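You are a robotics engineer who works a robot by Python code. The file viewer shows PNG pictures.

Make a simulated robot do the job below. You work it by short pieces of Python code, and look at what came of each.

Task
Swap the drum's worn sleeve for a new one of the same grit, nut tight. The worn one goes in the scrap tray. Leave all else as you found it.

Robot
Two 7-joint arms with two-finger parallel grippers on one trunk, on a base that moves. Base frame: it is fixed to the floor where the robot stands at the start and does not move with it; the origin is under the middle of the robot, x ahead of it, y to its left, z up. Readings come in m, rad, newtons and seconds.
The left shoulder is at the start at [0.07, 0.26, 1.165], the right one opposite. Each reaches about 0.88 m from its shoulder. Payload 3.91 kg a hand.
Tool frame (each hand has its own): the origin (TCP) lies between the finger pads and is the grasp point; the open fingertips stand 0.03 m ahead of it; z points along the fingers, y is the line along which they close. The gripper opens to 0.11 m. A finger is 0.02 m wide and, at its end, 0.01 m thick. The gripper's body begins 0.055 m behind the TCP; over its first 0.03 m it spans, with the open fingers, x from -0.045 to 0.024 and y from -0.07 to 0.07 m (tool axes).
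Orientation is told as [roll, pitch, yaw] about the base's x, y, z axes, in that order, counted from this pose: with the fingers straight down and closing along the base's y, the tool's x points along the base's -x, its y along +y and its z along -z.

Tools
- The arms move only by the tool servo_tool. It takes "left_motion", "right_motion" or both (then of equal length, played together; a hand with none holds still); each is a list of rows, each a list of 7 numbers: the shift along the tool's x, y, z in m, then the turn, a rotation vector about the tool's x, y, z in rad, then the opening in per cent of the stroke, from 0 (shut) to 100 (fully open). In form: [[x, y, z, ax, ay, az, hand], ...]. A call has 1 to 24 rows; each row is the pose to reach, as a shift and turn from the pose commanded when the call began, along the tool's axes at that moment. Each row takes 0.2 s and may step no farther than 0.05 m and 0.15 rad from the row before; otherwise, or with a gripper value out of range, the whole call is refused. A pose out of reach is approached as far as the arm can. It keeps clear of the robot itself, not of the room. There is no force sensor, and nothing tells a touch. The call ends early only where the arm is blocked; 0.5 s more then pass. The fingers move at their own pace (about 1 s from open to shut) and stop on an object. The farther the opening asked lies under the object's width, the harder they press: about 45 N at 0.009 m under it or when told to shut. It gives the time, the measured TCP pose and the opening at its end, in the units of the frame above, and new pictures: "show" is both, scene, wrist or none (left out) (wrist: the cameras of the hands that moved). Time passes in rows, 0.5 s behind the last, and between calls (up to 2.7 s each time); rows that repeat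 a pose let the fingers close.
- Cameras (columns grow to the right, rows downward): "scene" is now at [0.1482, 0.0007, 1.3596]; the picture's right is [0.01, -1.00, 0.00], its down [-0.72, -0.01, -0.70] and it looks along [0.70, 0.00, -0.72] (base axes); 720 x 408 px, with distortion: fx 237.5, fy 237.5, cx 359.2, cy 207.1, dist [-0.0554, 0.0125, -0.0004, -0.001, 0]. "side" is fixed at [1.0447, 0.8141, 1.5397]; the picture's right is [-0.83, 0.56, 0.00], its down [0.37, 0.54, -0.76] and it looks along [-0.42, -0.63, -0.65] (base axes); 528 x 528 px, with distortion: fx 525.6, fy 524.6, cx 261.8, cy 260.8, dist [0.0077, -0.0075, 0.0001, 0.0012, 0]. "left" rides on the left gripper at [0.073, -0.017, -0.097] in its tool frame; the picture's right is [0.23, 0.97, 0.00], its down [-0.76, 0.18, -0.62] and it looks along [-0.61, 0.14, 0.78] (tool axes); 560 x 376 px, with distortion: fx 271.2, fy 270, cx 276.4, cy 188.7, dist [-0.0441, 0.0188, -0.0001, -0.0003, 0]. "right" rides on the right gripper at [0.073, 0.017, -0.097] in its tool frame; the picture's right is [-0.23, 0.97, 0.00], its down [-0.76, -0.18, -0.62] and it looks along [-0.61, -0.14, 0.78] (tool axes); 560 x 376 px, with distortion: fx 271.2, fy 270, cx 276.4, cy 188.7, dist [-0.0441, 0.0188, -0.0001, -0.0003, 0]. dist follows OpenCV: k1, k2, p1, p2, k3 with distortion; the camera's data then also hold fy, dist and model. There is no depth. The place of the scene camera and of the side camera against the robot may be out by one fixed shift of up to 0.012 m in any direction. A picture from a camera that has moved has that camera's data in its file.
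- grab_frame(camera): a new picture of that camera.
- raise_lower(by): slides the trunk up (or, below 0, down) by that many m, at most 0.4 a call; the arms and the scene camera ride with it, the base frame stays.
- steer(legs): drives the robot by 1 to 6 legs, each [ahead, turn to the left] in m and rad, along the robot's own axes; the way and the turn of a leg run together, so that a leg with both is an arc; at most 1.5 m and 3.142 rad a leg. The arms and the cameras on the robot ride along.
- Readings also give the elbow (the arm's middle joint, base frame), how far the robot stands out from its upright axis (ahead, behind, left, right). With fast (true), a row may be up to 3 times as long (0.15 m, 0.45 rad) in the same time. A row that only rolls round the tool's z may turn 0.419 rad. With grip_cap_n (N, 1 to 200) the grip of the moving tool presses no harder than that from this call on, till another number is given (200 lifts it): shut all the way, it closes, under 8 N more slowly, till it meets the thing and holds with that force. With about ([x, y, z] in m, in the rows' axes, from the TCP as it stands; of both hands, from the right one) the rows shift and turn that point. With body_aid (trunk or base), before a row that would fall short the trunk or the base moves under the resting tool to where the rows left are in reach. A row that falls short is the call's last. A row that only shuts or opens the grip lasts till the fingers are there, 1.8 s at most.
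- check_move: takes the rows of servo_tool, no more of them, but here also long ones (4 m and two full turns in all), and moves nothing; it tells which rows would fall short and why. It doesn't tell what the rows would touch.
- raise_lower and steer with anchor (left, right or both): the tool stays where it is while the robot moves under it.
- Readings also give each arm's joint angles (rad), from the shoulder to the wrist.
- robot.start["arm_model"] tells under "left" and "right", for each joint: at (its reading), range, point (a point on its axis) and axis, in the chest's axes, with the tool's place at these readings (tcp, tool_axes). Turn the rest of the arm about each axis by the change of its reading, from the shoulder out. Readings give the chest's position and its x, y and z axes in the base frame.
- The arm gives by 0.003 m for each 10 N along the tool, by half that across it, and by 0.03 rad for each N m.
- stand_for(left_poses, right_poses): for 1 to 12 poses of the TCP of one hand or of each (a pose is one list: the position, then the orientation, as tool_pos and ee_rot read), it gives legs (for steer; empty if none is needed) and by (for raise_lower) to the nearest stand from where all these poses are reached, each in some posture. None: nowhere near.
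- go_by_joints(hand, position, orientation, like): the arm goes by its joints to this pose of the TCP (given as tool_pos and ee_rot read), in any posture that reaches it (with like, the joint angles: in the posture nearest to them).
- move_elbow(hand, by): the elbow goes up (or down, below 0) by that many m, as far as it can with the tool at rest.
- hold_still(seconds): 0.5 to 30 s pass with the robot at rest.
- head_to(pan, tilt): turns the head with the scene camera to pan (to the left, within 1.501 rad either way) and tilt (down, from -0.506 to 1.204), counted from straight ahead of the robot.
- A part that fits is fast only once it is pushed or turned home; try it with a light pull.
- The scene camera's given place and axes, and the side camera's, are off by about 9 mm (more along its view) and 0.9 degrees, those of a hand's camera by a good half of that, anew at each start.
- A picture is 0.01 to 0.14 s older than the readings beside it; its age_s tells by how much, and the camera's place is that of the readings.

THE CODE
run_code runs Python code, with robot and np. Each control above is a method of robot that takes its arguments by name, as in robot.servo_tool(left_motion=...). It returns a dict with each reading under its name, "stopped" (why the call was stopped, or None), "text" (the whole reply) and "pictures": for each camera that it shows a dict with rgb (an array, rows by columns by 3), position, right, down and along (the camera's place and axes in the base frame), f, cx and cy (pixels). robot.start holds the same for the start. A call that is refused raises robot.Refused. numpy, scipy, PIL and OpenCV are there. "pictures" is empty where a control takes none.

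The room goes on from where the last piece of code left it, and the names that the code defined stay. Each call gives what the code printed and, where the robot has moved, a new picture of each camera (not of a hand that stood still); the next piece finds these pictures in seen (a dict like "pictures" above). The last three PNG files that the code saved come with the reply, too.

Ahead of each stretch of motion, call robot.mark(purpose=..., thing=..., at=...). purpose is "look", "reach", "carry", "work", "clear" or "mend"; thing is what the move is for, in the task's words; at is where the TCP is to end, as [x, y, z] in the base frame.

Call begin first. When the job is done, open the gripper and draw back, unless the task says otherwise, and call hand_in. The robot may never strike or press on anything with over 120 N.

Request:
begin()

```text
The code runs in /workdir/runs/start0.
time: 0.0
left_tool_pos: [0.5829, 0.2486, 1.1272]
left_ee_rot: [0.001, 0.0, 0.0]
left_finger_gap: 0.1101
left_joint angles: [2.244, 0.353, -2.114, 1.351, -1.459, 0.668, 2.431]
left_elbow: [0.3663, 0.3644, 1.3816]
right_tool_pos: [0.3628, -0.135, 1.1409]
right_ee_rot: [0.0, 0.001, -0.001]
right_finger_gap: 0.1099
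right_joint angles: [2.234, 0.41, -1.456, 2.232, -1.459, 0.709, -2.813]
right_elbow: [0.3507, -0.3803, 1.3873]
trunk travel left (down, up): [-0.675, 0.265]
robot x, y, heading: [0.0037, 0.0004, 0.005]
stands out: [0.636, 0.284, 0.449, 0.448]
chest position: [-0.0005, -0.0003, 1.1634]
chest axes: [[1.0, 0.0, -0.0002], [0.0, 1.0, 0.0], [0.0002, 0.0, 1.0]]
head pan, tilt: [0.007, 0.798]
at 0 s; pictures: scene, right, left, side
```

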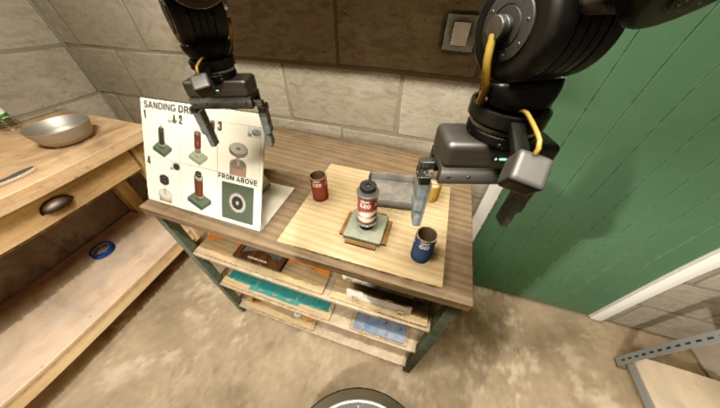

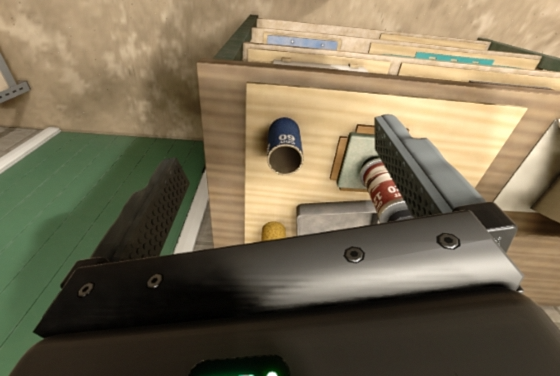

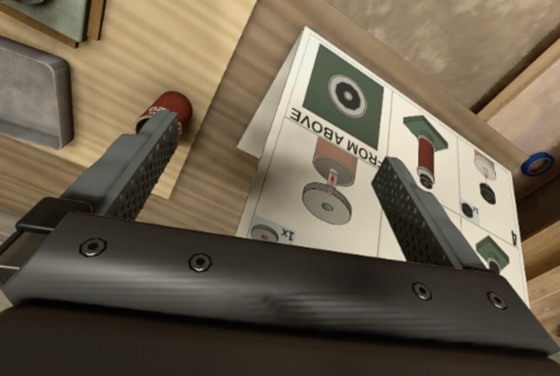

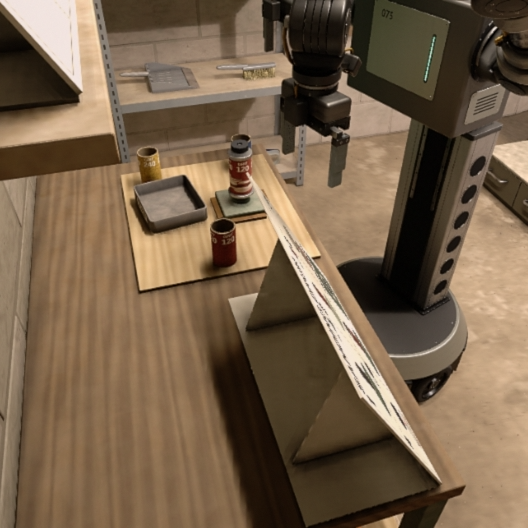

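```python
import numpy as np, cv2
from PIL import Image
S=robot.start
print(S.keys())
for k,p in S['pictures'].items():
    print(k,{a:(b if a!='rgb' else b.shape) for a,b in p.items()})
def crop(p,box,s,name):
    im=Image.fromarray(p['rgb'] if isinstance(p,dict) else p).crop(box)
    im=im.resize((int(im.width*s),int(im.height*s)),Image.LANCZOS); im.save(name)
crop(S['pictures']['scene'],(130,85,290,240),6,'a.png')
crop(S['pictures']['scene'],(270,150,470,300),6,'b.png')
crop(S['pictures']['side'],(110,110,330,300),5,'c.png')
print(S['arm_model'])
```

```text
dict_keys(['stopped', 'text', 'time', 'left_tool_pos', 'left_ee_rot', 'left_finger_gap', 'left_joint angles', 'left_elbow', 'right_tool_pos', 'right_ee_rot', 'right_finger_gap', 'right_joint angles', 'right_elbow', 'trunk travel left (down, up)', 'robot x, y, heading', 'stands out', 'chest position', 'chest axes', 'head pan, tilt', 'pictures', 'arm_model'])
scene {'position': array([1.4820e-01, 7.0000e-04, 1.3596e+00]), 'right': array([ 0.0071, -1.    ,  0.    ]), 'down': array([-0.7164, -0.0051, -0.6977]), 'along': array([ 0.6977,  0.0049, -0.7164]), 'f': 237.5, 'cx': 359.2, 'cy': 207.1, 'fy': 237.5, 'dist': array([-0.0554,  0.0125, -0.0004, -0.001 ,  0.    ]), 'model': 'radial', 'age_s': 0.044, 'rgb': (408, 720, 3)}
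right {'position': array([ 0.2888, -0.1171,  1.2391]), 'right': array([2.258e-01, 9.742e-01, 6.000e-04]), 'down': array([ 0.7611, -0.1768,  0.6241]), 'along': array([ 0.6081, -0.1405, -0.7813]), 'f': 271.2, 'cx': 276.4, 'cy': 188.7, 'fy': 270.0, 'dist': array([-0.0441,  0.0188, -0.0001, -0.0003,  0.    ]), 'model': 'radial', 'age_s': 0.027, 'rgb': (376, 560, 3)}
left {'position': array([0.5108, 0.2322, 1.2266]), 'right': array([-0.227 ,  0.9739, -0.0018]), 'down': array([0.7606, 0.1785, 0.6242]), 'along': array([ 0.6083,  0.1403, -0.7813]), 'f': 271.2, 'cx': 276.4, 'cy': 188.7, 'fy': 270.0, 'dist': array([-0.0441,  0.0188, -0.0001, -0.0003,  0.    ]), 'model': 'radial', 'age_s': 0.028, 'rgb': (376, 560, 3)}
side {'position': array([1.0447, 0.8141, 1.5397]), 'right': array([-0.8285,  0.56  ,  0.    ]), 'down': array([ 0.366 ,  0.5414, -0.7569]), 'along': array([-0.4239, -0.6271, -0.6535]), 'f': 525.6, 'cx': 261.8, 'cy': 260.8, 'fy': 524.6, 'dist': array([ 0.0077, -0.0075,  0.0001,  0.0012,  0.    ]), 'model': 'radial', 'age_s': 0.024, 'rgb': (528, 528, 3)}
{'left': {'at': [2.24467, 0.35168, -2.11447, 1.35036, -1.45997, 0.66846, 2.43107], 'range': [[-1.15192, 2.96706], [-0.40143, 2.56563], [-2.56563, 2.56563], [0.03491, 2.51327], [-1.46608, 1.46608], [-2.00713, 2.00713], [-3.00197, 3.00197]], 'point': [[0.0698, 0.1878, 0.0001], [0.0698, 0.2601, 0.0001], [0.1531, 0.2992, 0.0666], [0.3645, 0.3656, 0.215], [0.5454, 0.217, 0.2141], [0.5819, 0.2483, 0.1533], [0.5819, 0.2483, 0.0983]], 'axis': [[0.0, -1.0, 0.0], [-0.6241, 0.0, 0.7813], [-0.7335, -0.3445, -0.5859], [0.3949, 0.4856, -0.7799], [-0.5947, -0.5119, -0.6199], [-0.6522, 0.758, -0.0002], [-0.0002, 0.0001, 1.0]], 'slides': [False, False, False, False, False, False, False], 'tcp': [0.5819, 0.2483, -0.0367], 'tool_axes': [[-1.0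, 0.0, -0.0002], [0.0, 1.0, -0.0001], [0.0002, -0.0001, -1.0]]}, 'right': {'at': [2.23472, 0.40998, -1.45613, 2.23228, -1.45997, 0.70913, -2.8126], 'range': [[-1.15192, 2.96706], [-0.40143, 2.56563], [-2.56563, 2.56563], [0.03491, 2.51327], [-1.46608, 1.46608], [-2.00713, 2.00713], [-3.00197, 3.00197]], 'point': [[0.0698, -0.1878, 0.0001], [0.0698, -0.2602, 0.0001], [0.1518, -0.3054, 0.0642], [0.3506, -0.3828, 0.2243], [0.3141, -0.1515, 0.2252], [0.3619, -0.1351, 0.1663], [0.3619, -0.1351, 0.1113]], 'axis': [[0.0, -1.0, 0.0], [0.6163, 0.0, -0.7875], [0.7222, -0.3987, 0.5652], [-0.6482, -0.105, 0.7542], [0.7182, 0.245, 0.6513], [-0.3233, 0.9463, 0.0006], [0.0, 0.0006, -1.0]], 'slides': [False, False, False, False, False, False, False], 'tcp': [0.3619, -0.135, -0.0237], 'tool_axes': [[-1.0, -0.0003, 0.0], [-0.0003, 1.0, 0.0006], [0.0, 0.0006, -1.0]]}}
at 0 s; pictures: a.png, b.png, c.png
```

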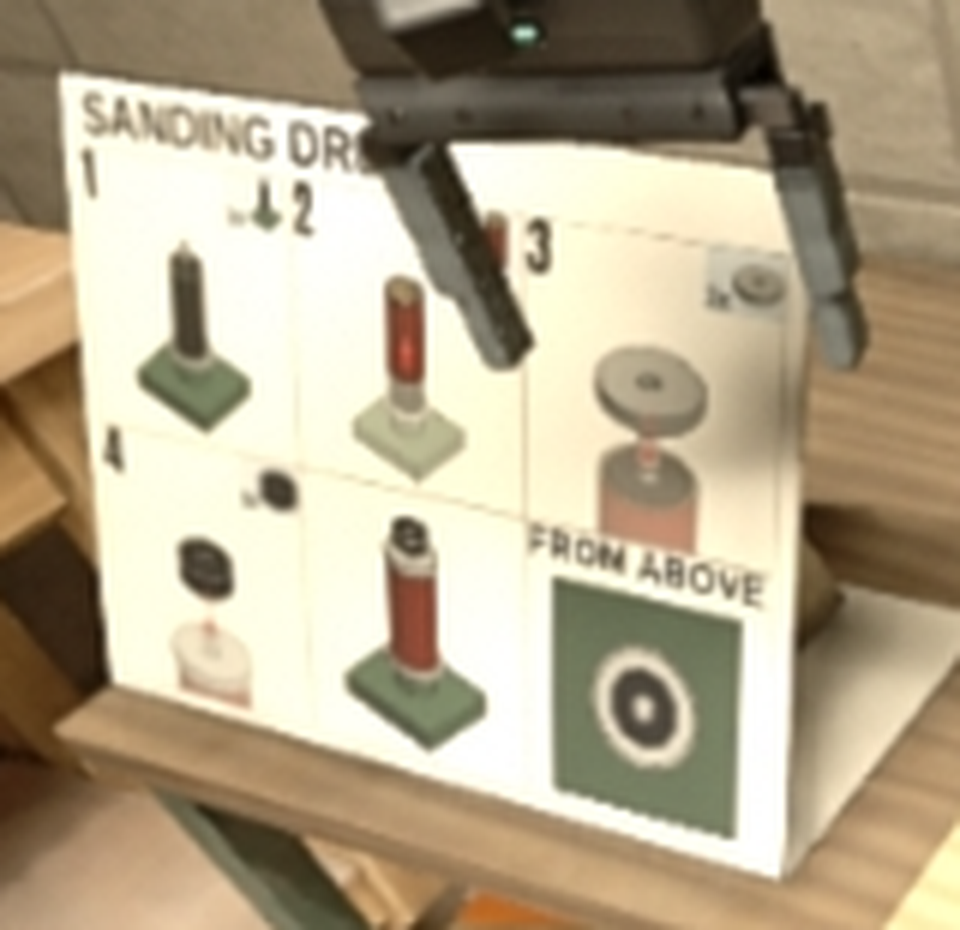

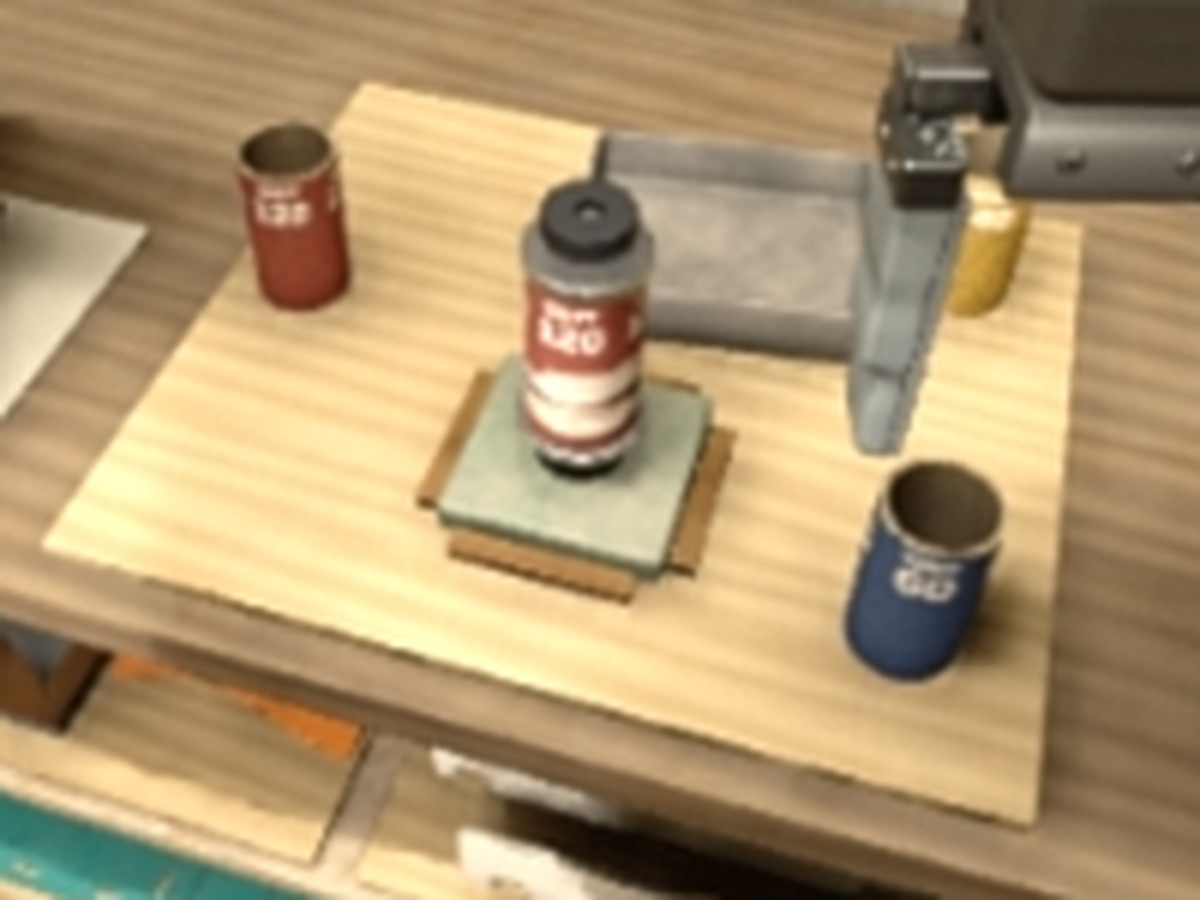

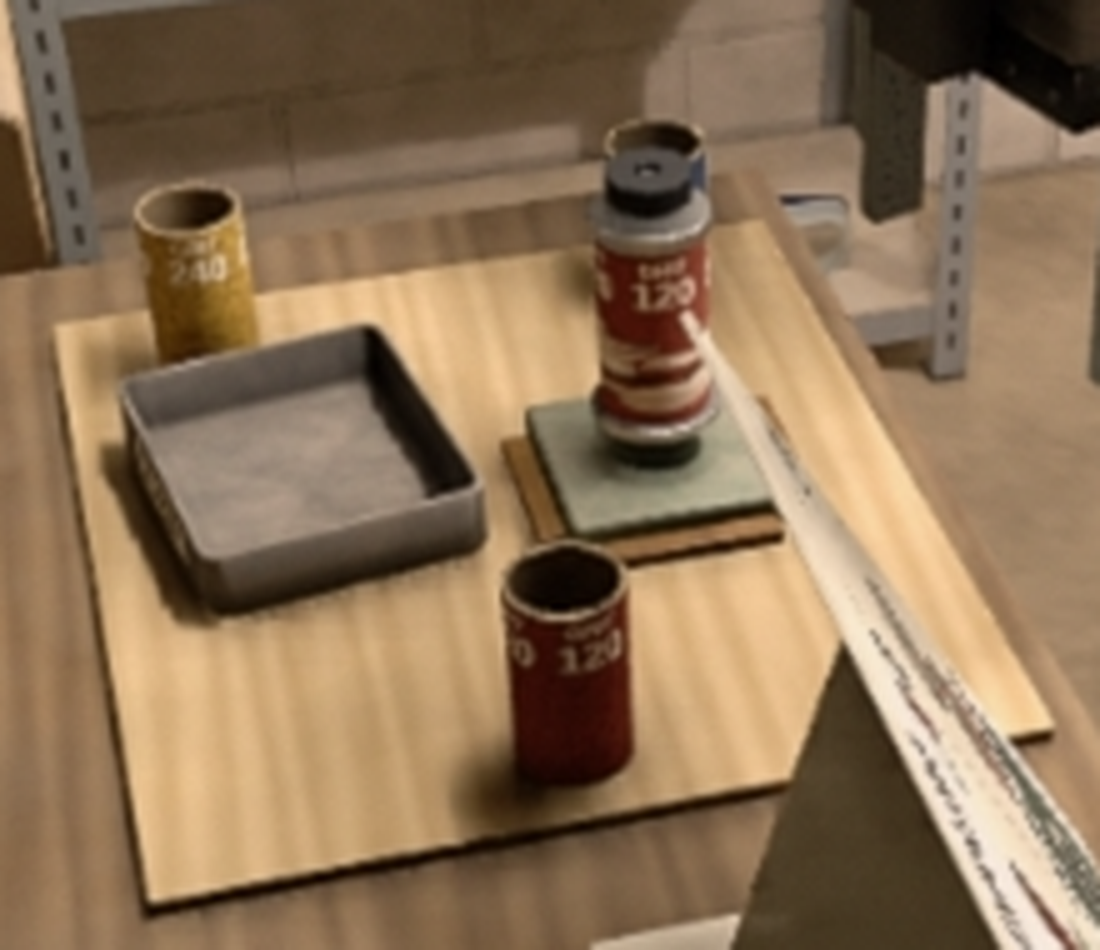

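```python
def K(p): return np.array([[p['f'],0,p['cx']],[0,p.get('fy',p['f']),p['cy']],[0,0,1.]])
def Rm(p): return np.array([p['right'],p['down'],p['along']])
def ray(p,u,v):
    n=cv2.undistortPointsIter(np.array([[[u,v]]],float),K(p),np.array(p['dist'],float),None,None,(3,50,1e-9))[0,0]
    d=Rm(p).T@np.array([n[0],n[1],1.]); return np.array(p['position'],float),d/np.linalg.norm(d)
def proj(p,X):
    X=np.atleast_2d(np.array(X,float)); c=(X-p['position'])@Rm(p).T
    return cv2.projectPoints(c,np.zeros(3),np.zeros(3),K(p),np.array(p['dist'],float))[0][:,0]
def tri(*obs):
    A=np.zeros((3,3));b=np.zeros(3);L=[]
    for p,u,v in obs:
        o,d=ray(p,u,v);M=np.eye(3)-np.outer(d,d);A+=M;b+=M@o;L.append((M,o))
    X=np.linalg.solve(A,b);return X,[round(float(np.linalg.norm(M@(X-o))),4) for M,o in L]
def onz(p,u,v,z):
    o,d=ray(p,u,v);return o+d*(z-o[2])/d[2]
P0=S['pictures'];sc=P0['scene'];sd=P0['side']
def b(u,v): return (sc,270+u/6-.5,150+v/6-.5)
def c(u,v): return (sd,110+u/5-.5,110+v/5-.5)
np.set_printoptions(precision=4,suppress=True)
for n,o in dict(nut=(b(590,209),c(648,170)),red=(b(288,149),c(565,577)),blue=(b(942,507),c(655,143)),
  boardNL=(b(45,545),c(1052,733)),boardFL=(b(365,84),c(148,905)),boardFR=(b(1082,228),c(55,325)),boardNR=(b(1034,822),c(765,220)),
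  baseFR=(b(712,398),c(527,410)),trayFL=(b(603,133),c(208,562))).items():
    print(n,*tri(*o))
im=Image.fromarray(P0['left']['rgb']).crop((230,20,560,300)).rotate(180).resize((1320,1120),Image.LANCZOS);im.save('a.png')
crop(P0['right'],(240,90,440,250),6,'b.png')
```

```text
nut [ 0.543  -0.0138  1.0229] [0.0023, 0.0023]
red [0.6676 0.1215 0.9524] [0.0027, 0.0027]
blue [ 0.4608 -0.1407  0.9552] [0.0015, 0.0015]
boardNL [0.5059 0.2169 0.8656] [0.0035, 0.0035]
boardFL [0.8422 0.1086 0.8658] [0.0014, 0.0014]
boardFR [ 0.7139 -0.2823  0.8701] [0.0005, 0.0005]
boardNR [ 0.3782 -0.1741  0.8746] [0.0036, 0.0036]
baseFR [ 0.5748 -0.0726  0.8863] [0.0021, 0.0021]
trayFL [ 0.7493 -0.0281  0.9009] [0.0017, 0.0017]
at 0 s; pictures: a.png, b.png
```

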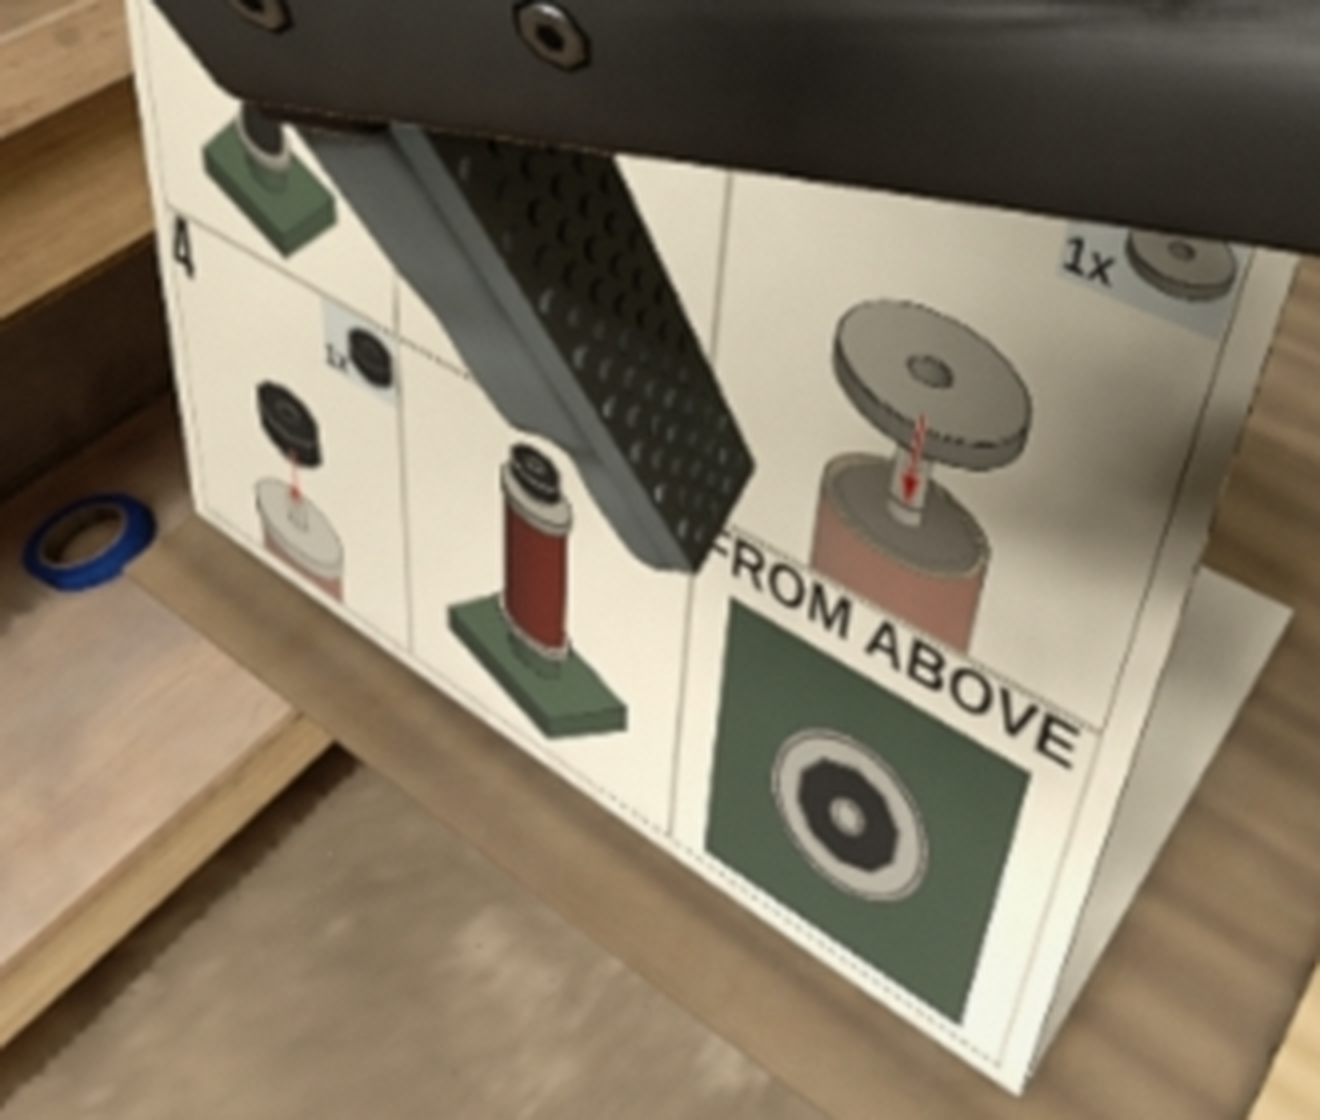

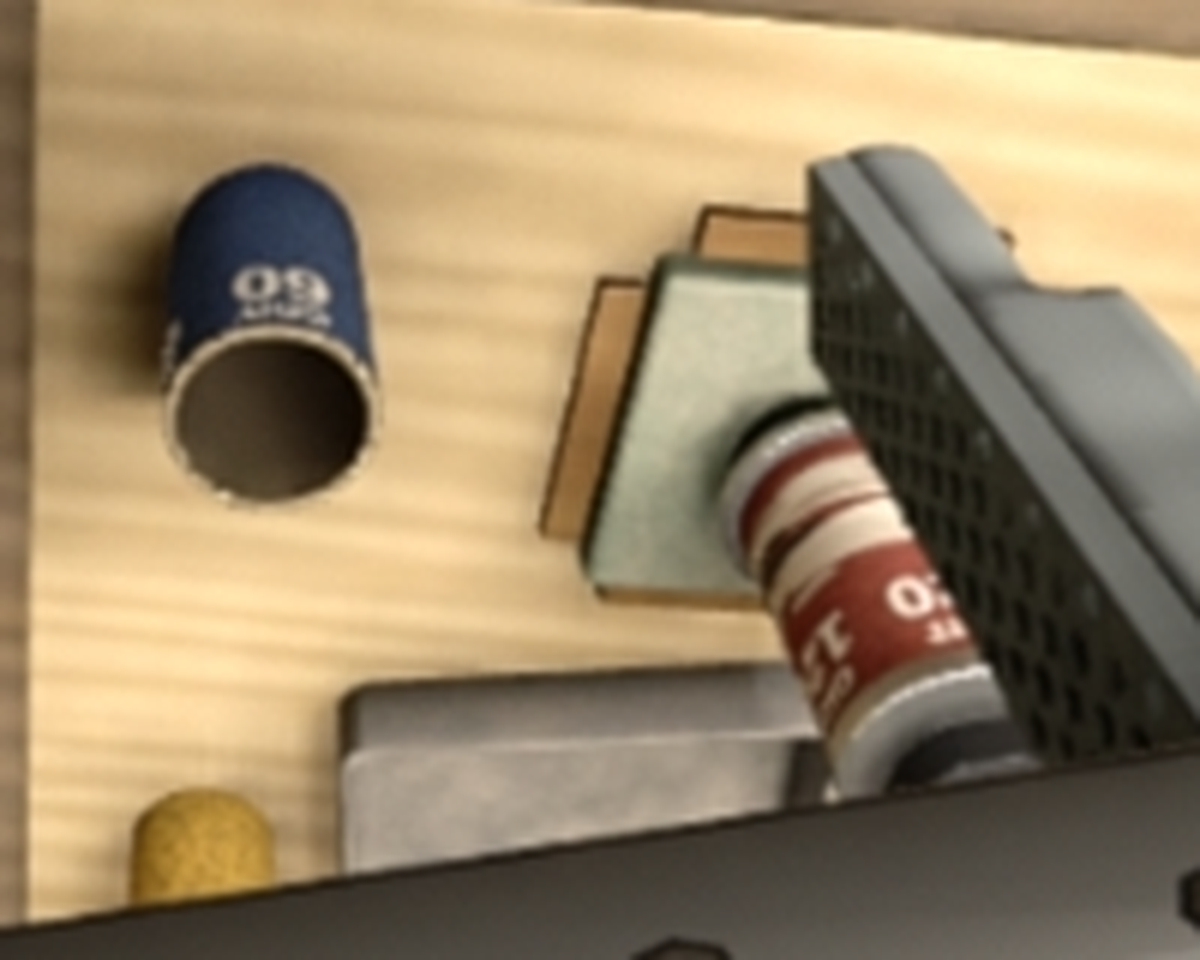

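```python
def zoom(p,box,s,name=None,grid=10,pts=(),curves=()):
    rgb=p['rgb'] if isinstance(p,dict) else p
    x0,y0,x1,y1=box
    im=np.array(Image.fromarray(rgb).crop(box).resize((int((x1-x0)*s),int((y1-y0)*s)),Image.BICUBIC))
    f=lambda q:((np.asarray(q)+.5-[x0,y0])*s-.5)
    if grid:
        for x in range((x0//grid+1)*grid,x1,grid):
            X=int(round(f([x,0])[0]));cv2.line(im,(X,0),(X,8),(0,255,255),1);cv2.putText(im,str(x),(X-12,20),0,.4,(0,255,255),1)
        for y in range((y0//grid+1)*grid,y1,grid):
            Y=int(round(f([0,y])[1]));cv2.line(im,(0,Y),(8,Y),(0,255,255),1);cv2.putText(im,str(y),(10,Y+4),0,.4,(0,255,255),1)
    for q in pts:
        q=f(q);cv2.drawMarker(im,(int(round(q[0])),int(round(q[1]))),(0,255,0),cv2.MARKER_CROSS,10,1)
    for cv_ in curves:
        for q in f(cv_): cv2.circle(im,(int(round(q[0]*16)),int(round(q[1]*16))),14,(0,255,0),-1,cv2.LINE_AA,4)
    if name: Image.fromarray(im).save(name)
    return im
def circ(c,r,n=40):
    t=np.linspace(0,2*np.pi,n,endpoint=False);return np.array(c)+r*np.c_[np.cos(t),np.sin(t),0*t]
zoom(sd,(205,125,275,230),11,'a.png')
zoom(sc,(335,170,400,255),13,'b.png')
zoom(P0['left'],(310,50,390,135),12,'c.png')
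# card corners and wall shelf
print('card top right',tri((sc,130+800/6,85+170/6),(sd,246.5,173)))
print('card bottom right',onz(sc,130+782/6,85+877/6,.862),'bottom left',onz(sc,130+112/6,85+683/6,.862))
print('card top left',tri((sc,140,96.5),(sd,358,393)))
from scipy.spatial.transform import Rotation as Rot
AM=S['arm_model']
def fk(h,q,chest=None,allp=False):
    m=AM[h];R=np.eye(3);t=np.zeros(3);pts=[]
    for i in range(7):
        a=np.array(m['axis'][i]);a=a/np.linalg.norm(a);p=np.array(m['point'][i])
        pts.append(R@p+t)
        Ri=Rot.from_rotvec(a*(q[i]-m['at'][i])).as_matrix()
        t=t+R@(p-Ri@p);R=R@Ri
    ch=np.array(S['chest position'] if chest is None else chest)
    P=R@np.array(m['tcp'])+t+ch;A=R@np.array(m['tool_axes']).T
    return (P,A,np.array(pts)+ch) if allp else (P,A)
R0=np.diag([-1.,1,-1])
def Rof(rpy): return Rot.from_euler('xyz',rpy).as_matrix()@R0
print(fk('right',S['right_joint angles']))
```

```text
card top right (array([0.6791, 0.2282, 1.1217]), [0.0025, 0.0025])
card bottom right [0.5407 0.2687 0.862 ] bottom left [0.664  0.6655 0.862 ]
card top left (array([0.8065, 0.6197, 1.1209]), [0.0022, 0.0022])
(array([ 0.3614, -0.135 ,  1.1396]), array([[-1.    , -0.0012, -0.0008],
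       [-0.0012,  1.    ,  0.0016],
       [ 0.0008,  0.0016, -1.    ]]))
at 0 s; pictures: a.png, b.png, c.png
```

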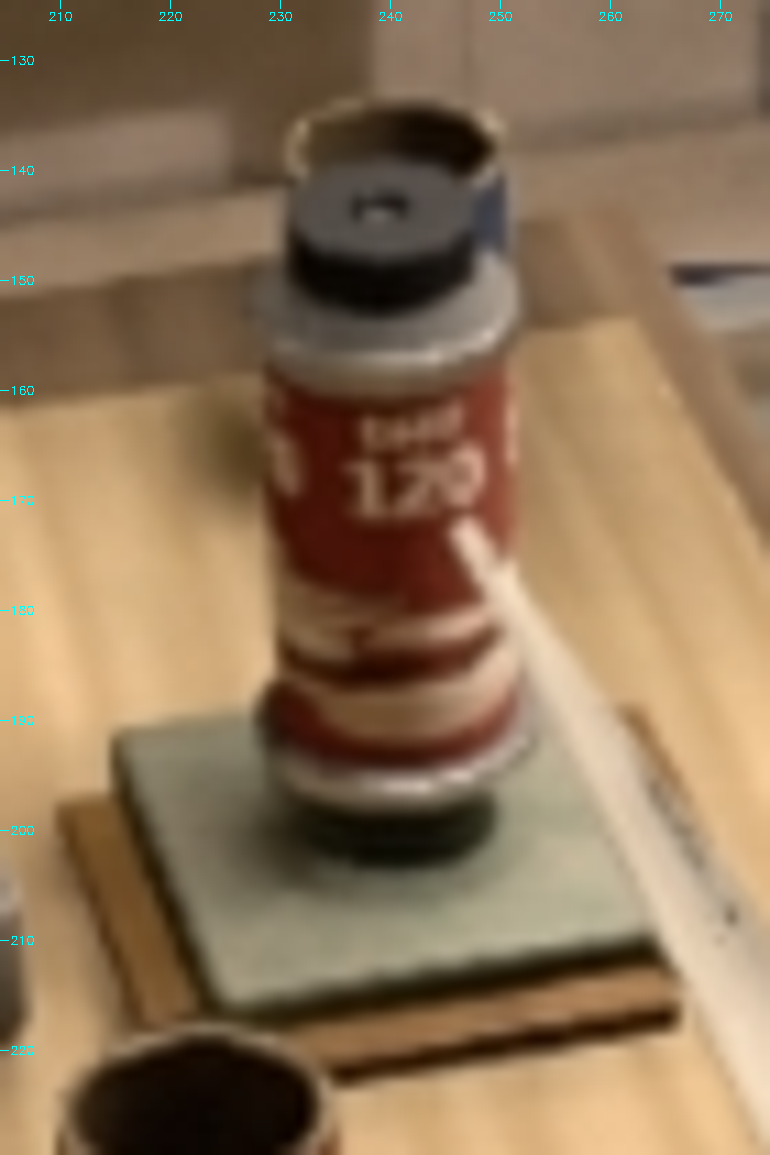

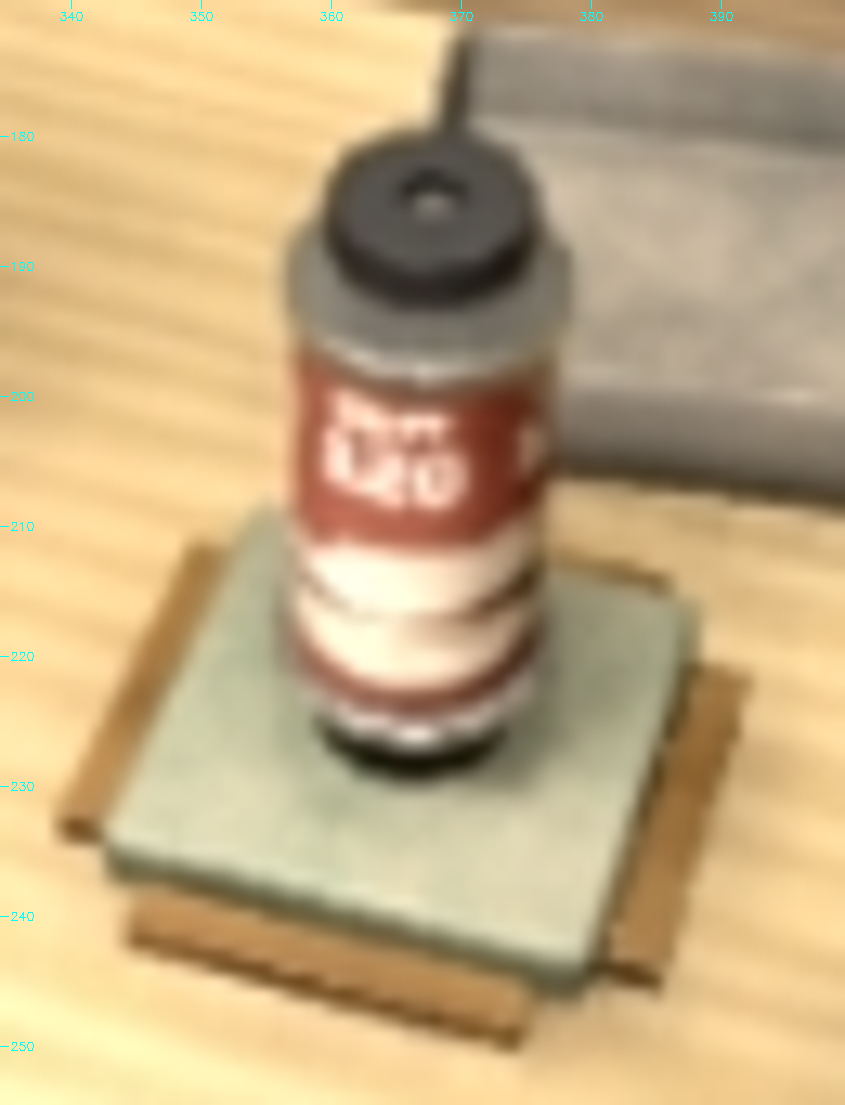

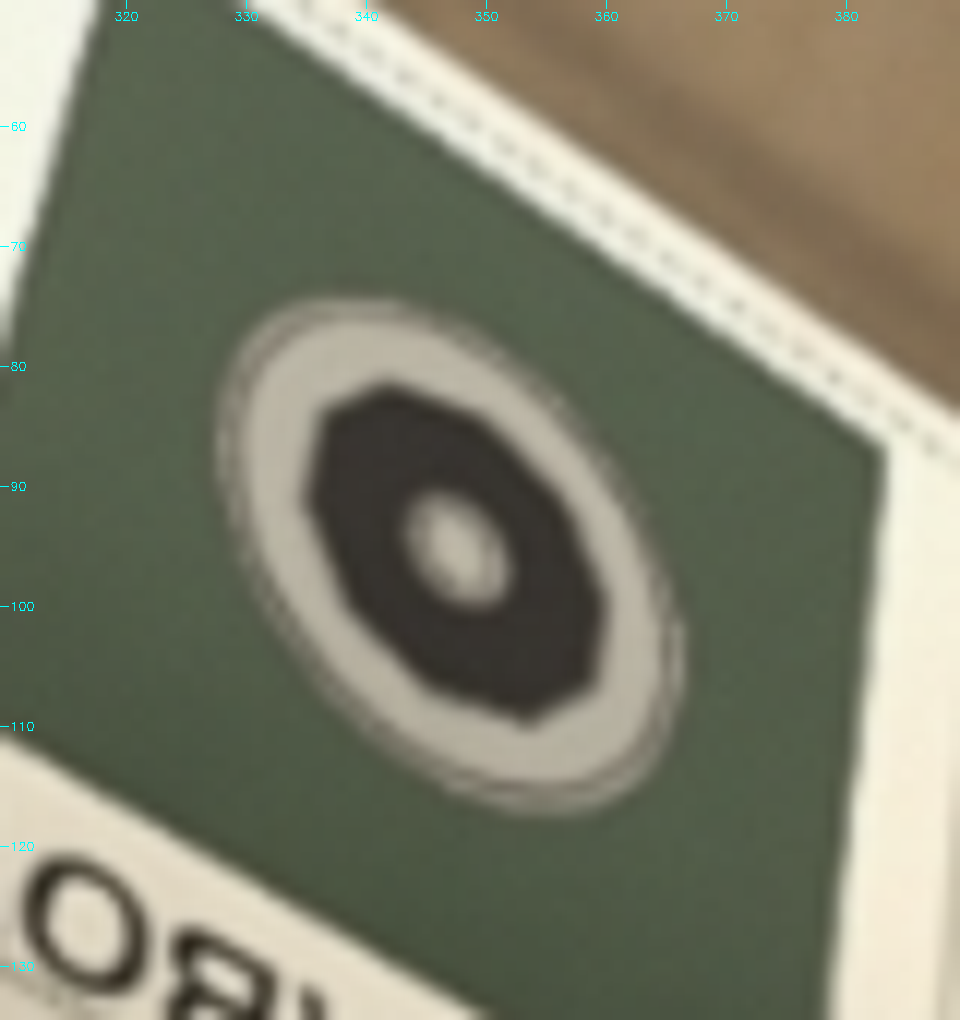

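```python
for z in (1.25,1.3,1.35,1.4): print(z,onz(sd,95,0,z),onz(sd,117,140,z),onz(sd,0,152,z))
print('bench back',onz(sd,37,178,.862),onz(sd,17,520,.862))
print('wall shadow/board in scene');zoom(sc,(150,0,560,150),3,'a.png',grid=50)
ST=dict(S)
CMD={h:(np.array(S[h+'_tool_pos']),Rof(S[h+'_ee_rot'])) for h in('left','right')}
def Ry(yaw): return Rof([0,0,yaw])
def rows_for(h,poses):
    p0,A0=CMD[h];out=[]
    for p,A,g in poses:
        out.append([*(A0.T@(np.array(p)-p0)),*Rot.from_matrix(A0.T@A).as_rotvec(),g])
    return out
p0,A0=CMD['right']
rows=[]
for i in range(1,13):
    s=i/12;p=p0+(np.array([.543,-.014,1.10])-p0)*s
    rows.append([*(A0.T@(p-p0)),0,0,5.4*s,60])
r=robot.check_move(right_motion=rows);print(r['text'])
from scipy.optimize import least_squares
def ik(h,p,A,q0,chest=None,w=.01):
    lo,hi=np.array(AM[h]['range']).T;lo=lo+.005;hi=hi-.005;lo[6]=-10;hi[6]=10
    q0=np.clip(q0,lo+1e-6,hi-1e-6)
    def f(q):
        P,B=fk(h,q,chest);return np.r_[(P-p)*10,Rot.from_matrix(B@A.T).as_rotvec()*3,w*(q-q0)[:6]]
    s=least_squares(f,q0,bounds=(lo,hi));return s.x,np.linalg.norm(s.fun[:6])
for h,p in(('right',[.543,-.014,1.04]),('right',[.543,-.014,1.10]),('right',[.42,-.22,1.12]),('left',[.543,-.014,1.03]),('left',[.543,-.014,1.12]),('left',[.668,.12,.94]),('left',[.57,.12,.9]),('left',[.66,-.09,.95])):
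    q,e=ik(h,np.array(p),Ry(0),np.array(S[h+'_joint angles']));print(h,p,q,round(e,4),fk(h,q,allp=True)[2][[3,4]].round(3).tolist())
```

```text
1.25 [ 0.687  -0.3068  1.25  ] [0.8755 0.2664 1.25  ] [0.994 0.22  1.25 ]
1.3 [ 0.7487 -0.1133  1.3   ] [0.9047 0.3609 1.3   ] [1.0027 0.3225 1.3   ]
1.35 [0.8105 0.0801 1.35  ] [0.9339 0.4554 1.35  ] [1.0115 0.425  1.35  ]
1.4 [0.8722 0.2736 1.4   ] [0.9631 0.55   1.4   ] [1.0202 0.5276 1.4   ]
bench back [ 0.8833 -0.3942  0.862 ] [1.1389 0.4045 0.862 ]
wall shadow/board in scene
every row is in reach
right [0.543, -0.014, 1.04] [ 2.0281 -0.0301 -1.8633  1.3555 -1.3738  0.5112 -3.3439] 0.0001 [[0.412, -0.219, 1.322], [0.506, -0.006, 1.298]]
right [0.543, -0.014, 1.1] [ 2.1432 -0.0596 -1.8798  1.2678 -1.4304  0.6455 -3.4298] 0.0001 [[0.39, -0.209, 1.359], [0.498, -0.001, 1.352]]
right [0.42, -0.22, 1.12] [ 2.2816  0.5919 -1.7378  2.1291 -1.4611  0.6222 -3.1906] 0.0 [[0.324, -0.446, 1.376], [0.375, -0.218, 1.373]]
left [0.543, -0.014, 1.03] [ 2.0607 -0.1138 -1.9693  1.3172 -1.2519  0.5835  2.9974] 0.0 [[0.404, 0.188, 1.328], [0.501, -0.02, 1.285]]
left [0.543, -0.014, 1.12] [ 2.2177 -0.1613 -1.9846  1.1675 -1.367   0.7865  2.844 ] 0.0 [[0.371, 0.171, 1.376], [0.491, -0.03, 1.365]]
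left [0.668, 0.12, 0.94] [ 1.8348 -0.0519 -2.2801  0.8447 -1.1723  0.6677  2.5088] 0.0001 [[0.438, 0.217, 1.242], [0.629, 0.092, 1.191]]
left [0.57, 0.12, 0.9] [ 1.8432  0.1805 -2.0871  1.4935 -1.1251  0.3021  2.8819] 0.0 [[0.437, 0.301, 1.25], [0.548, 0.114, 1.164]]
left [0.66, -0.09, 0.95] [ 1.9071 -0.3964 -2.5489  0.8008 -0.6646  0.9177  3.1182] 0.4071 [[0.401, 0.098, 1.252], [0.571, -0.048, 1.184]]
at 0 s; pictures: scene, side, a.png
```

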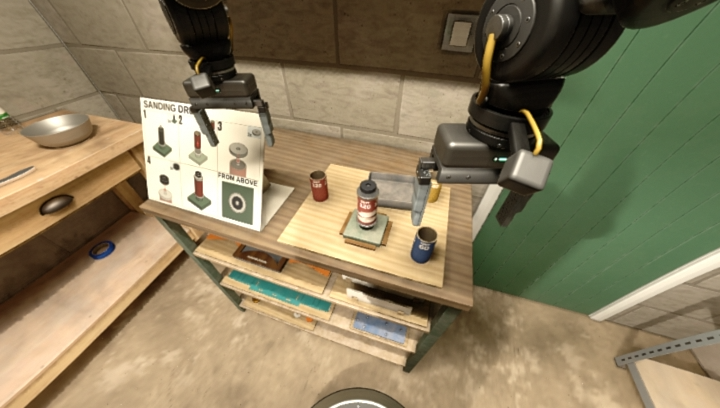

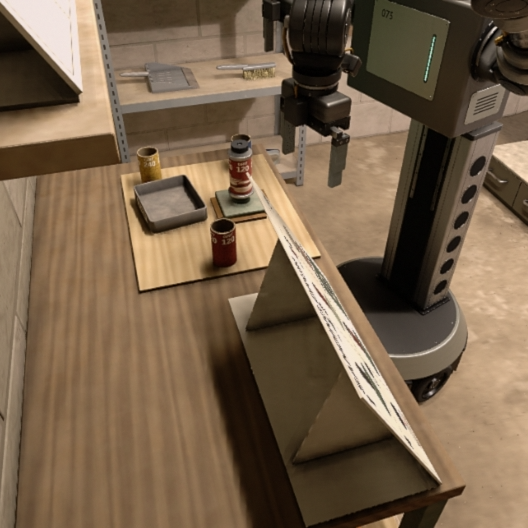

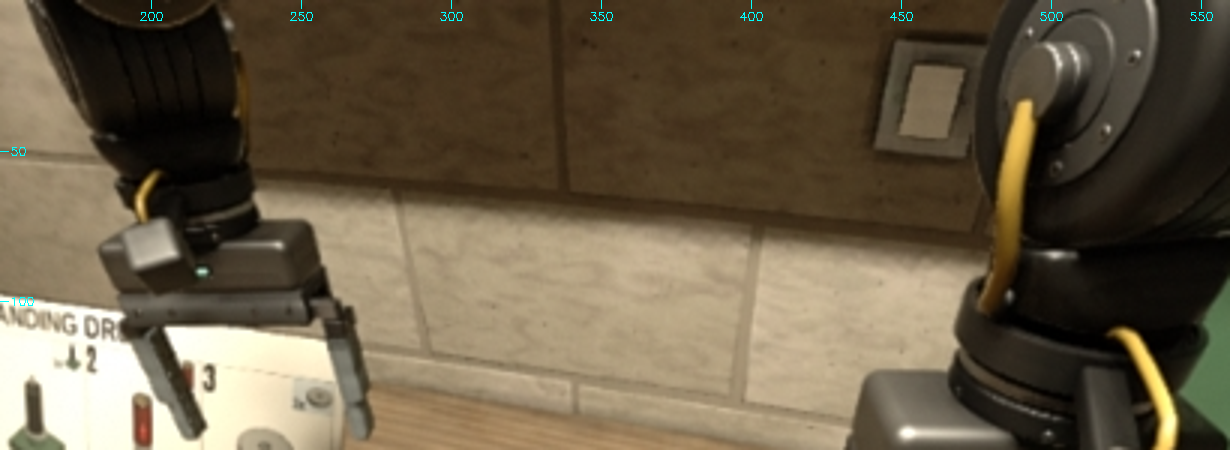

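```python
tr=[onz(*c(u,v),.901) for u,v in((208,562),(122,385),(372,325),(483,490))]
print(np.array(tr),np.mean(tr,0))
print('yellow',onz(*c(188,207),.955))
print('card foot',onz(sd,228,298,.863),onz(sc,294,188,.863))
p0,A0=CMD['left']
for tgt in ([.64,-.06,.95],[.66,-.07,.95],[.68,-.08,.95]):
    pts=[[.543,-.014,1.11],[tgt[0],tgt[1],1.08],tgt]
    rows=rows_for('left',[(p,Ry(-.6),50) for p in pts])
    print(tgt,robot.check_move(left_motion=rows)['text'])
print({k:v for k,v in S.items() if k not in('pictures','arm_model','text')})
```

```text
[[ 0.7491 -0.0255  0.901 ]
 [ 0.7243 -0.1681  0.901 ]
 [ 0.6085 -0.1509  0.901 ]
 [ 0.6312 -0.0073  0.901 ]] [ 0.6783 -0.0879  0.901 ]
yellow [ 0.667  -0.2051  0.955 ]
card foot [0.7149 0.2163 0.863 ] [0.7151 0.212  0.863 ]
[0.64, -0.06, 0.95] left hand would fall short: row 2, 3 (row 2: the arm would meet the robot's body; short by 0.056 m and 0.0 rad; another posture of the arm reaches the last pose; with body_aid the robot looks for a place from which the rows are in reach)
[0.66, -0.07, 0.95] left hand would fall short: row 2, 3 (row 2: the arm would meet the robot's body; short by 0.079 m and 0.0 rad; no clear posture reaches the last pose from here; it does with the base 0.1 m ahead and 0.0 to the left; it does with the tool turned by [0.052, -0.262, 0.0] rad about the base axes; with body_aid the robot looks for a place from which the rows are in reach)
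[0.68, -0.08, 0.95] left hand would fall short: row 2, 3 (row 2: the arm would meet the robot's body; short by 0.103 m and 0.0 rad; no clear posture reaches the last pose from here; it does with the base 0.1 m ahead and 0.0 to the left; it does with the tool turned by [0.105, -0.506, 0.0] rad about the base axes; with body_aid the robot looks for a place from which the rows are in reach)
{'stopped': None, 'time': 0.0, 'left_tool_pos': [0.5829, 0.2486, 1.1272], 'left_ee_rot': [0.001, 0.0, 0.0], 'left_finger_gap': 0.1101, 'left_joint angles': [2.244, 0.353, -2.114, 1.351, -1.459, 0.668, 2.431], 'left_elbow': [0.3663, 0.3644, 1.3816], 'right_tool_pos': [0.3628, -0.135, 1.1409], 'right_ee_rot': [0.0, 0.001, -0.001], 'right_finger_gap': 0.1099, 'right_joint angles': [2.234, 0.41, -1.456, 2.232, -1.459, 0.709, -2.813], 'right_elbow': [0.3507, -0.3803, 1.3873], 'trunk travel left (down, up)': [-0.675, 0.265], 'robot x, y, heading': [0.0037, 0.0004, 0.005], 'stands out': [0.636, 0.284, 0.449, 0.448], 'chest position': [-0.0005, -0.0003, 1.1634], 'chest axes': [[1.0, 0.0, -0.0002], [0.0, 1.0, 0.0], [0.0002, 0.0, 1.0]], 'head pan, tilt': [0.007, 0.798]}
at 0 s; pictures: scene, side
```

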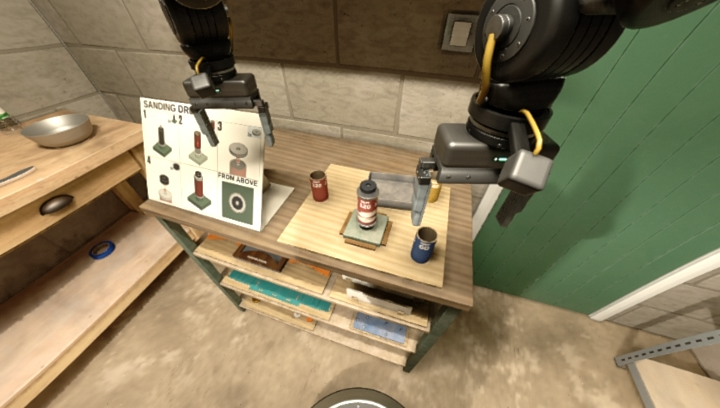

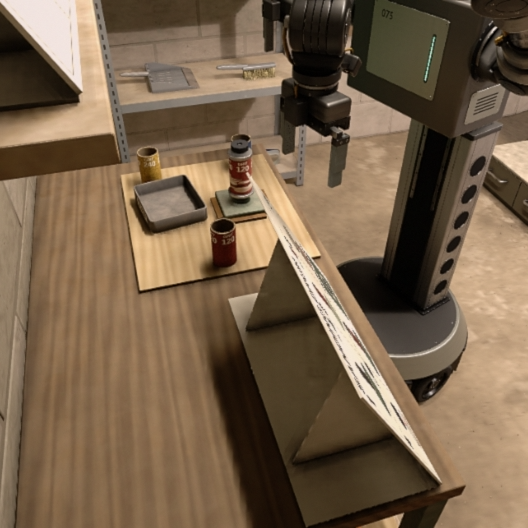

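```python
def Rl(yaw,lean):  # lean>0: fingers tip toward the tool's +x (camera side)
    return Ry(yaw)@Rot.from_rotvec([0,lean,0]).as_matrix()
def unwrap(rows):
    prev=np.zeros(3)
    for r in rows:
        v=np.array(r[3:6]);n=np.linalg.norm(v)
        if n>1e-9:
            c_=[v/n*(n+2*np.pi*k) for k in(-1,0,1)];v=min(c_,key=lambda x:np.linalg.norm(x-prev))
        r[3:6]=list(v);prev=v
    return [[float(x) for x in r] for r in rows]
print(Rl(-3.6,.3)[:,2],Rl(-3.6,.3)[:,0])
for yaw,lean,T in((-3.6,.25,[.665,-.065]),(-3.6,.3,[.665,-.065]),(-3.6,.35,[.67,-.07]),(-3.75,.35,[.67,-.07]),(-3.6,.42,[.675,-.08])):
    D=[.543,-.014]
    poses=[([.56,.13,1.13],Ry(-1.8),60),([*D,1.11],Ry(yaw),60),([*D,1.04],Ry(yaw),60),([*D,1.08],Ry(yaw),60),([.56,.11,1.06],Ry(yaw),60),([.56,.11,.90],Ry(yaw),60),
      ([.55,.08,1.07],Rl(yaw,lean),60),([*D,1.07],Rl(yaw,lean),60),([*D,.98],Rl(yaw,lean),60),([*D,1.10],Rl(yaw,lean),60),([*T,1.06],Rl(yaw,lean),60),([*T,.94],Rl(yaw,lean),60),([*T,1.02],Rl(yaw,lean),60),
      ([.668,.12,1.02],Rl(yaw,lean),60),([.668,.12,.935],Rl(yaw,lean),60),([.66,.11,1.03],Rl(yaw,lean),60),([*D,1.11],Rl(yaw,lean),60)]
    print(yaw,lean,T,robot.check_move(left_motion=unwrap(rows_for('left',poses)))['text'])
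```

```text
[ 0.265  -0.1308 -0.9553] [ 0.8567 -0.4228  0.2955]
-3.6 0.25 [0.665, -0.065] every row is in reach
-3.6 0.3 [0.665, -0.065] every row is in reach
-3.6 0.35 [0.67, -0.07] every row is in reach
-3.75 0.35 [0.67, -0.07] every row is in reach
-3.6 0.42 [0.675, -0.08] every row is in reach
at 0 s; pictures: scene, side
```

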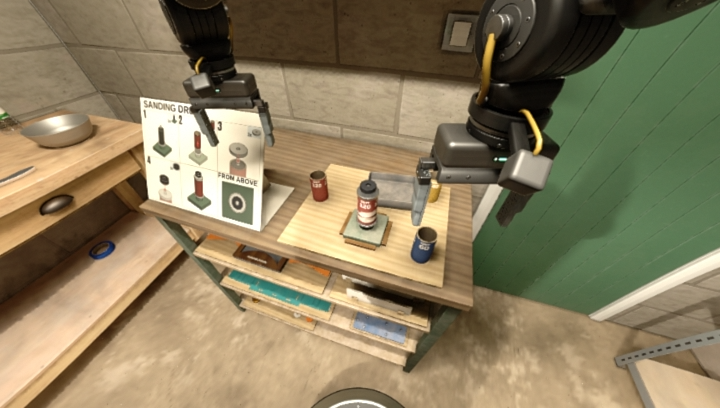

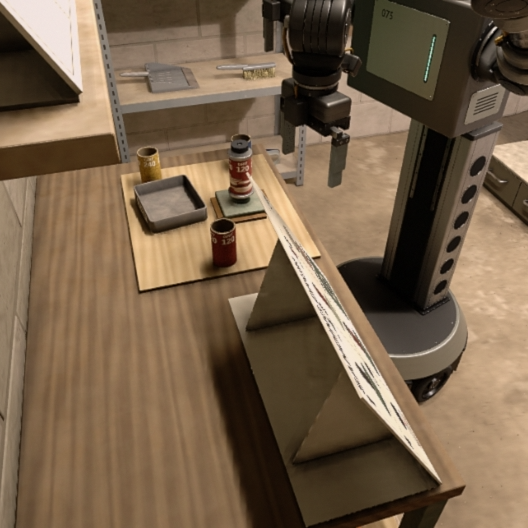

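```python
# state per hand: x,y,z,yaw,lean,grip
CS={'right':np.array([.3620,-.1351,1.1403,0,0,100.]),'left':np.array([.5820,.2483,1.1270,0,0,100.])}
LOG=[];VIEWS={'left':[(P0['left'],S)],'right':[(P0['right'],S)]}
def pose(s): return s[:3],Rl(s[3],s[4])
def mkrows(h,states):
    p0,A0=pose(CS[h]);out=[]
    for s in states:
        p,A=pose(s);out.append([*(A0.T@(p-p0)),*Rot.from_matrix(A0.T@A).as_rotvec(),float(np.clip(s[5],0,100))])
    return unwrap(out)
def lin(a,b,n,ease=False):
    t=np.arange(1,n+1)/n
    if ease:t=(1-np.cos(np.pi*t))/2
    return [np.array(a)+(np.array(b)-np.array(a))*x for x in t]
def report(r,h):
    p=np.array(r[h+'_tool_pos']);A=Rof(r[h+'_ee_rot']);pc,Ac=pose(CS[h])
    print(h,'t',r['time'],'stopped',r['stopped'],'cmd',CS[h],'\n  pos',p,'err mm',(p-pc)*1000,'rot err',Rot.from_matrix(A@Ac.T).as_rotvec(),'gap',r[h+'_finger_gap'],'\n  q',r[h+'_joint angles'],'chest',r['chest position'])
def go(right=None,left=None,show='both',**kw):
    global LAST
    a={}
    if right is not None:a['right_motion']=mkrows('right',right)
    if left is not None:a['left_motion']=mkrows('left',left)
    r=robot.servo_tool(**a,show=show,**kw);LAST=r
    for h,s in(('right',right),('left',left)):
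        if s is not None:
            CS[h]=np.array(s[-1],float);report(r,h)
            if h in r['pictures']:VIEWS[h].append((r['pictures'][h],r))
    LOG.append((r,{h:CS[h].copy() for h in CS}))
    if r['stopped'] or 'short' in r['text']:print(r['text'])
    return r
robot.mark(purpose='reach',thing='nut',at=[.543,-.014,1.04])
r=go(right=lin(CS['right'],[.51,-.036,1.135,-3.3,0,80],23))
print(r['text'])
```

```text
right t 5.2 stopped None cmd [ 0.51  -0.036  1.135 -3.3    0.    80.   ] 
  pos [ 0.5099 -0.0366  1.1368] err mm [-0.1 -0.6  1.8] rot err [-0.0008  0.0011  0.0038] gap 0.0882 
  q [2.327, 0.017, -1.993, 1.503, -1.227, 0.78, 0.044] chest [-0.0005, -0.0003, 1.1634]
time: 5.2
left_tool_pos: [0.5831, 0.2486, 1.127]
left_ee_rot: [0.001, 0.0, 0.0]
left_finger_gap: 0.1101
left_joint angles: [2.244, 0.351, -2.115, 1.349, -1.459, 0.668, 2.429]
left_elbow: [0.3663, 0.3653, 1.3788]
right_tool_pos: [0.5099, -0.0366, 1.1368]
right_ee_rot: [0.001, -0.001, 2.987]
right_finger_gap: 0.0882
right_joint angles: [2.327, 0.017, -1.993, 1.503, -1.227, 0.78, 0.044]
right_elbow: [0.3536, -0.2389, 1.4177]
right joints allow a turn about the tool's z of: [2.967, -3.491]
trunk travel left (down, up): [-0.675, 0.265]
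robot x, y, heading: [0.0037, 0.0004, 0.005]
stands out: [0.637, 0.284, 0.449, 0.328]
chest position: [-0.0005, -0.0003, 1.1634]
chest axes: [[1.0, 0.0, -0.0002], [0.0, 1.0, 0.0], [0.0002, 0.0, 1.0]]
head pan, tilt: [0.007, 0.798]
at 5 s; pictures: scene, right, side
```

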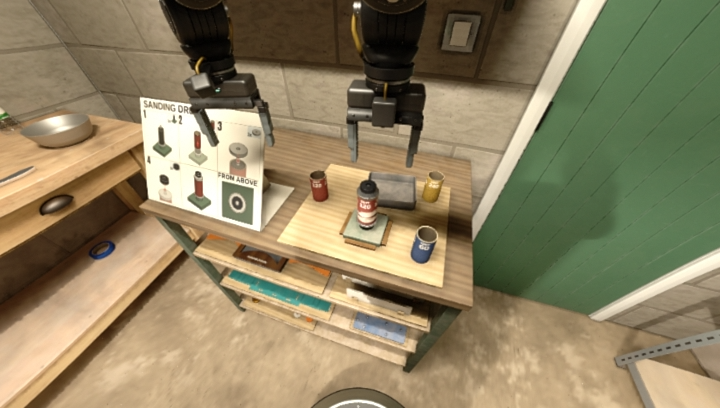

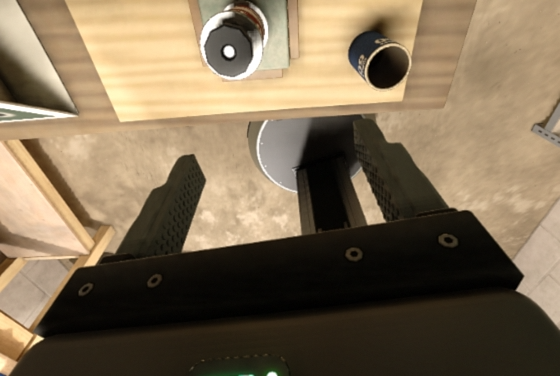

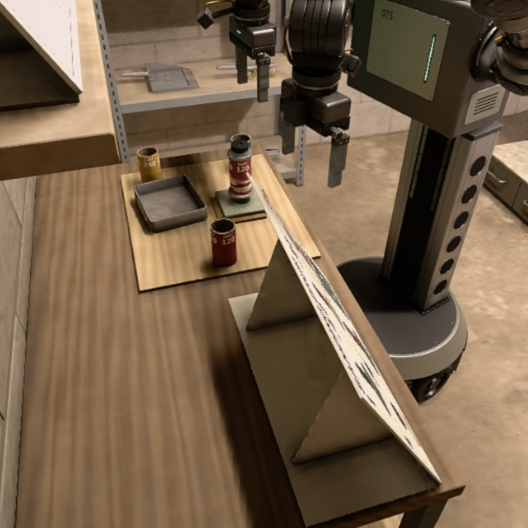

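```python
v1=VIEWS['right'][1][0]
print({a:b for a,b in v1.items() if a!='rgb'})
zoom(v1,(185,0,305,95),10,'a.png')
def rectify(p,cx,cy,z,half=.035,px=800):
    g=np.linspace(half,-half,px);X,Y=np.meshgrid(cx+g,cy+g,indexing='ij')  # up=+x, left=+y
    uv=proj(p,np.c_[X.ravel(),Y.ravel(),np.full(X.size,z)]).reshape(px,px,2).astype(np.float32)
    return cv2.remap(p['rgb'],uv[...,0],uv[...,1],cv2.INTER_CUBIC)
X,e=tri((v1,229,51),b(590,209),c(648,170));print(X,e)
X=onz(v1,229,51,1.023);print(X)
im=rectify(v1,X[0],X[1],1.023);Image.fromarray((255*(im/255.)**.6).astype(np.uint8)).save('b.png')
```

```text
{'position': array([ 0.5789, -0.0643,  1.2339]), 'right': array([-0.3765, -0.9264, -0.0006]), 'down': array([-0.7246,  0.2941,  0.6233]), 'along': array([-0.5772,  0.2351, -0.782 ]), 'f': 271.2, 'cx': 276.4, 'cy': 188.7, 'fy': 270.0, 'dist': array([-0.0441,  0.0188, -0.0001, -0.0003,  0.    ]), 'model': 'radial', 'age_s': 0.037}
[ 0.5474 -0.0146  1.021 ] [0.0054, 0.0009, 0.0059]
[ 0.5527 -0.0171  1.023 ]
at 5 s; pictures: a.png, b.png
```

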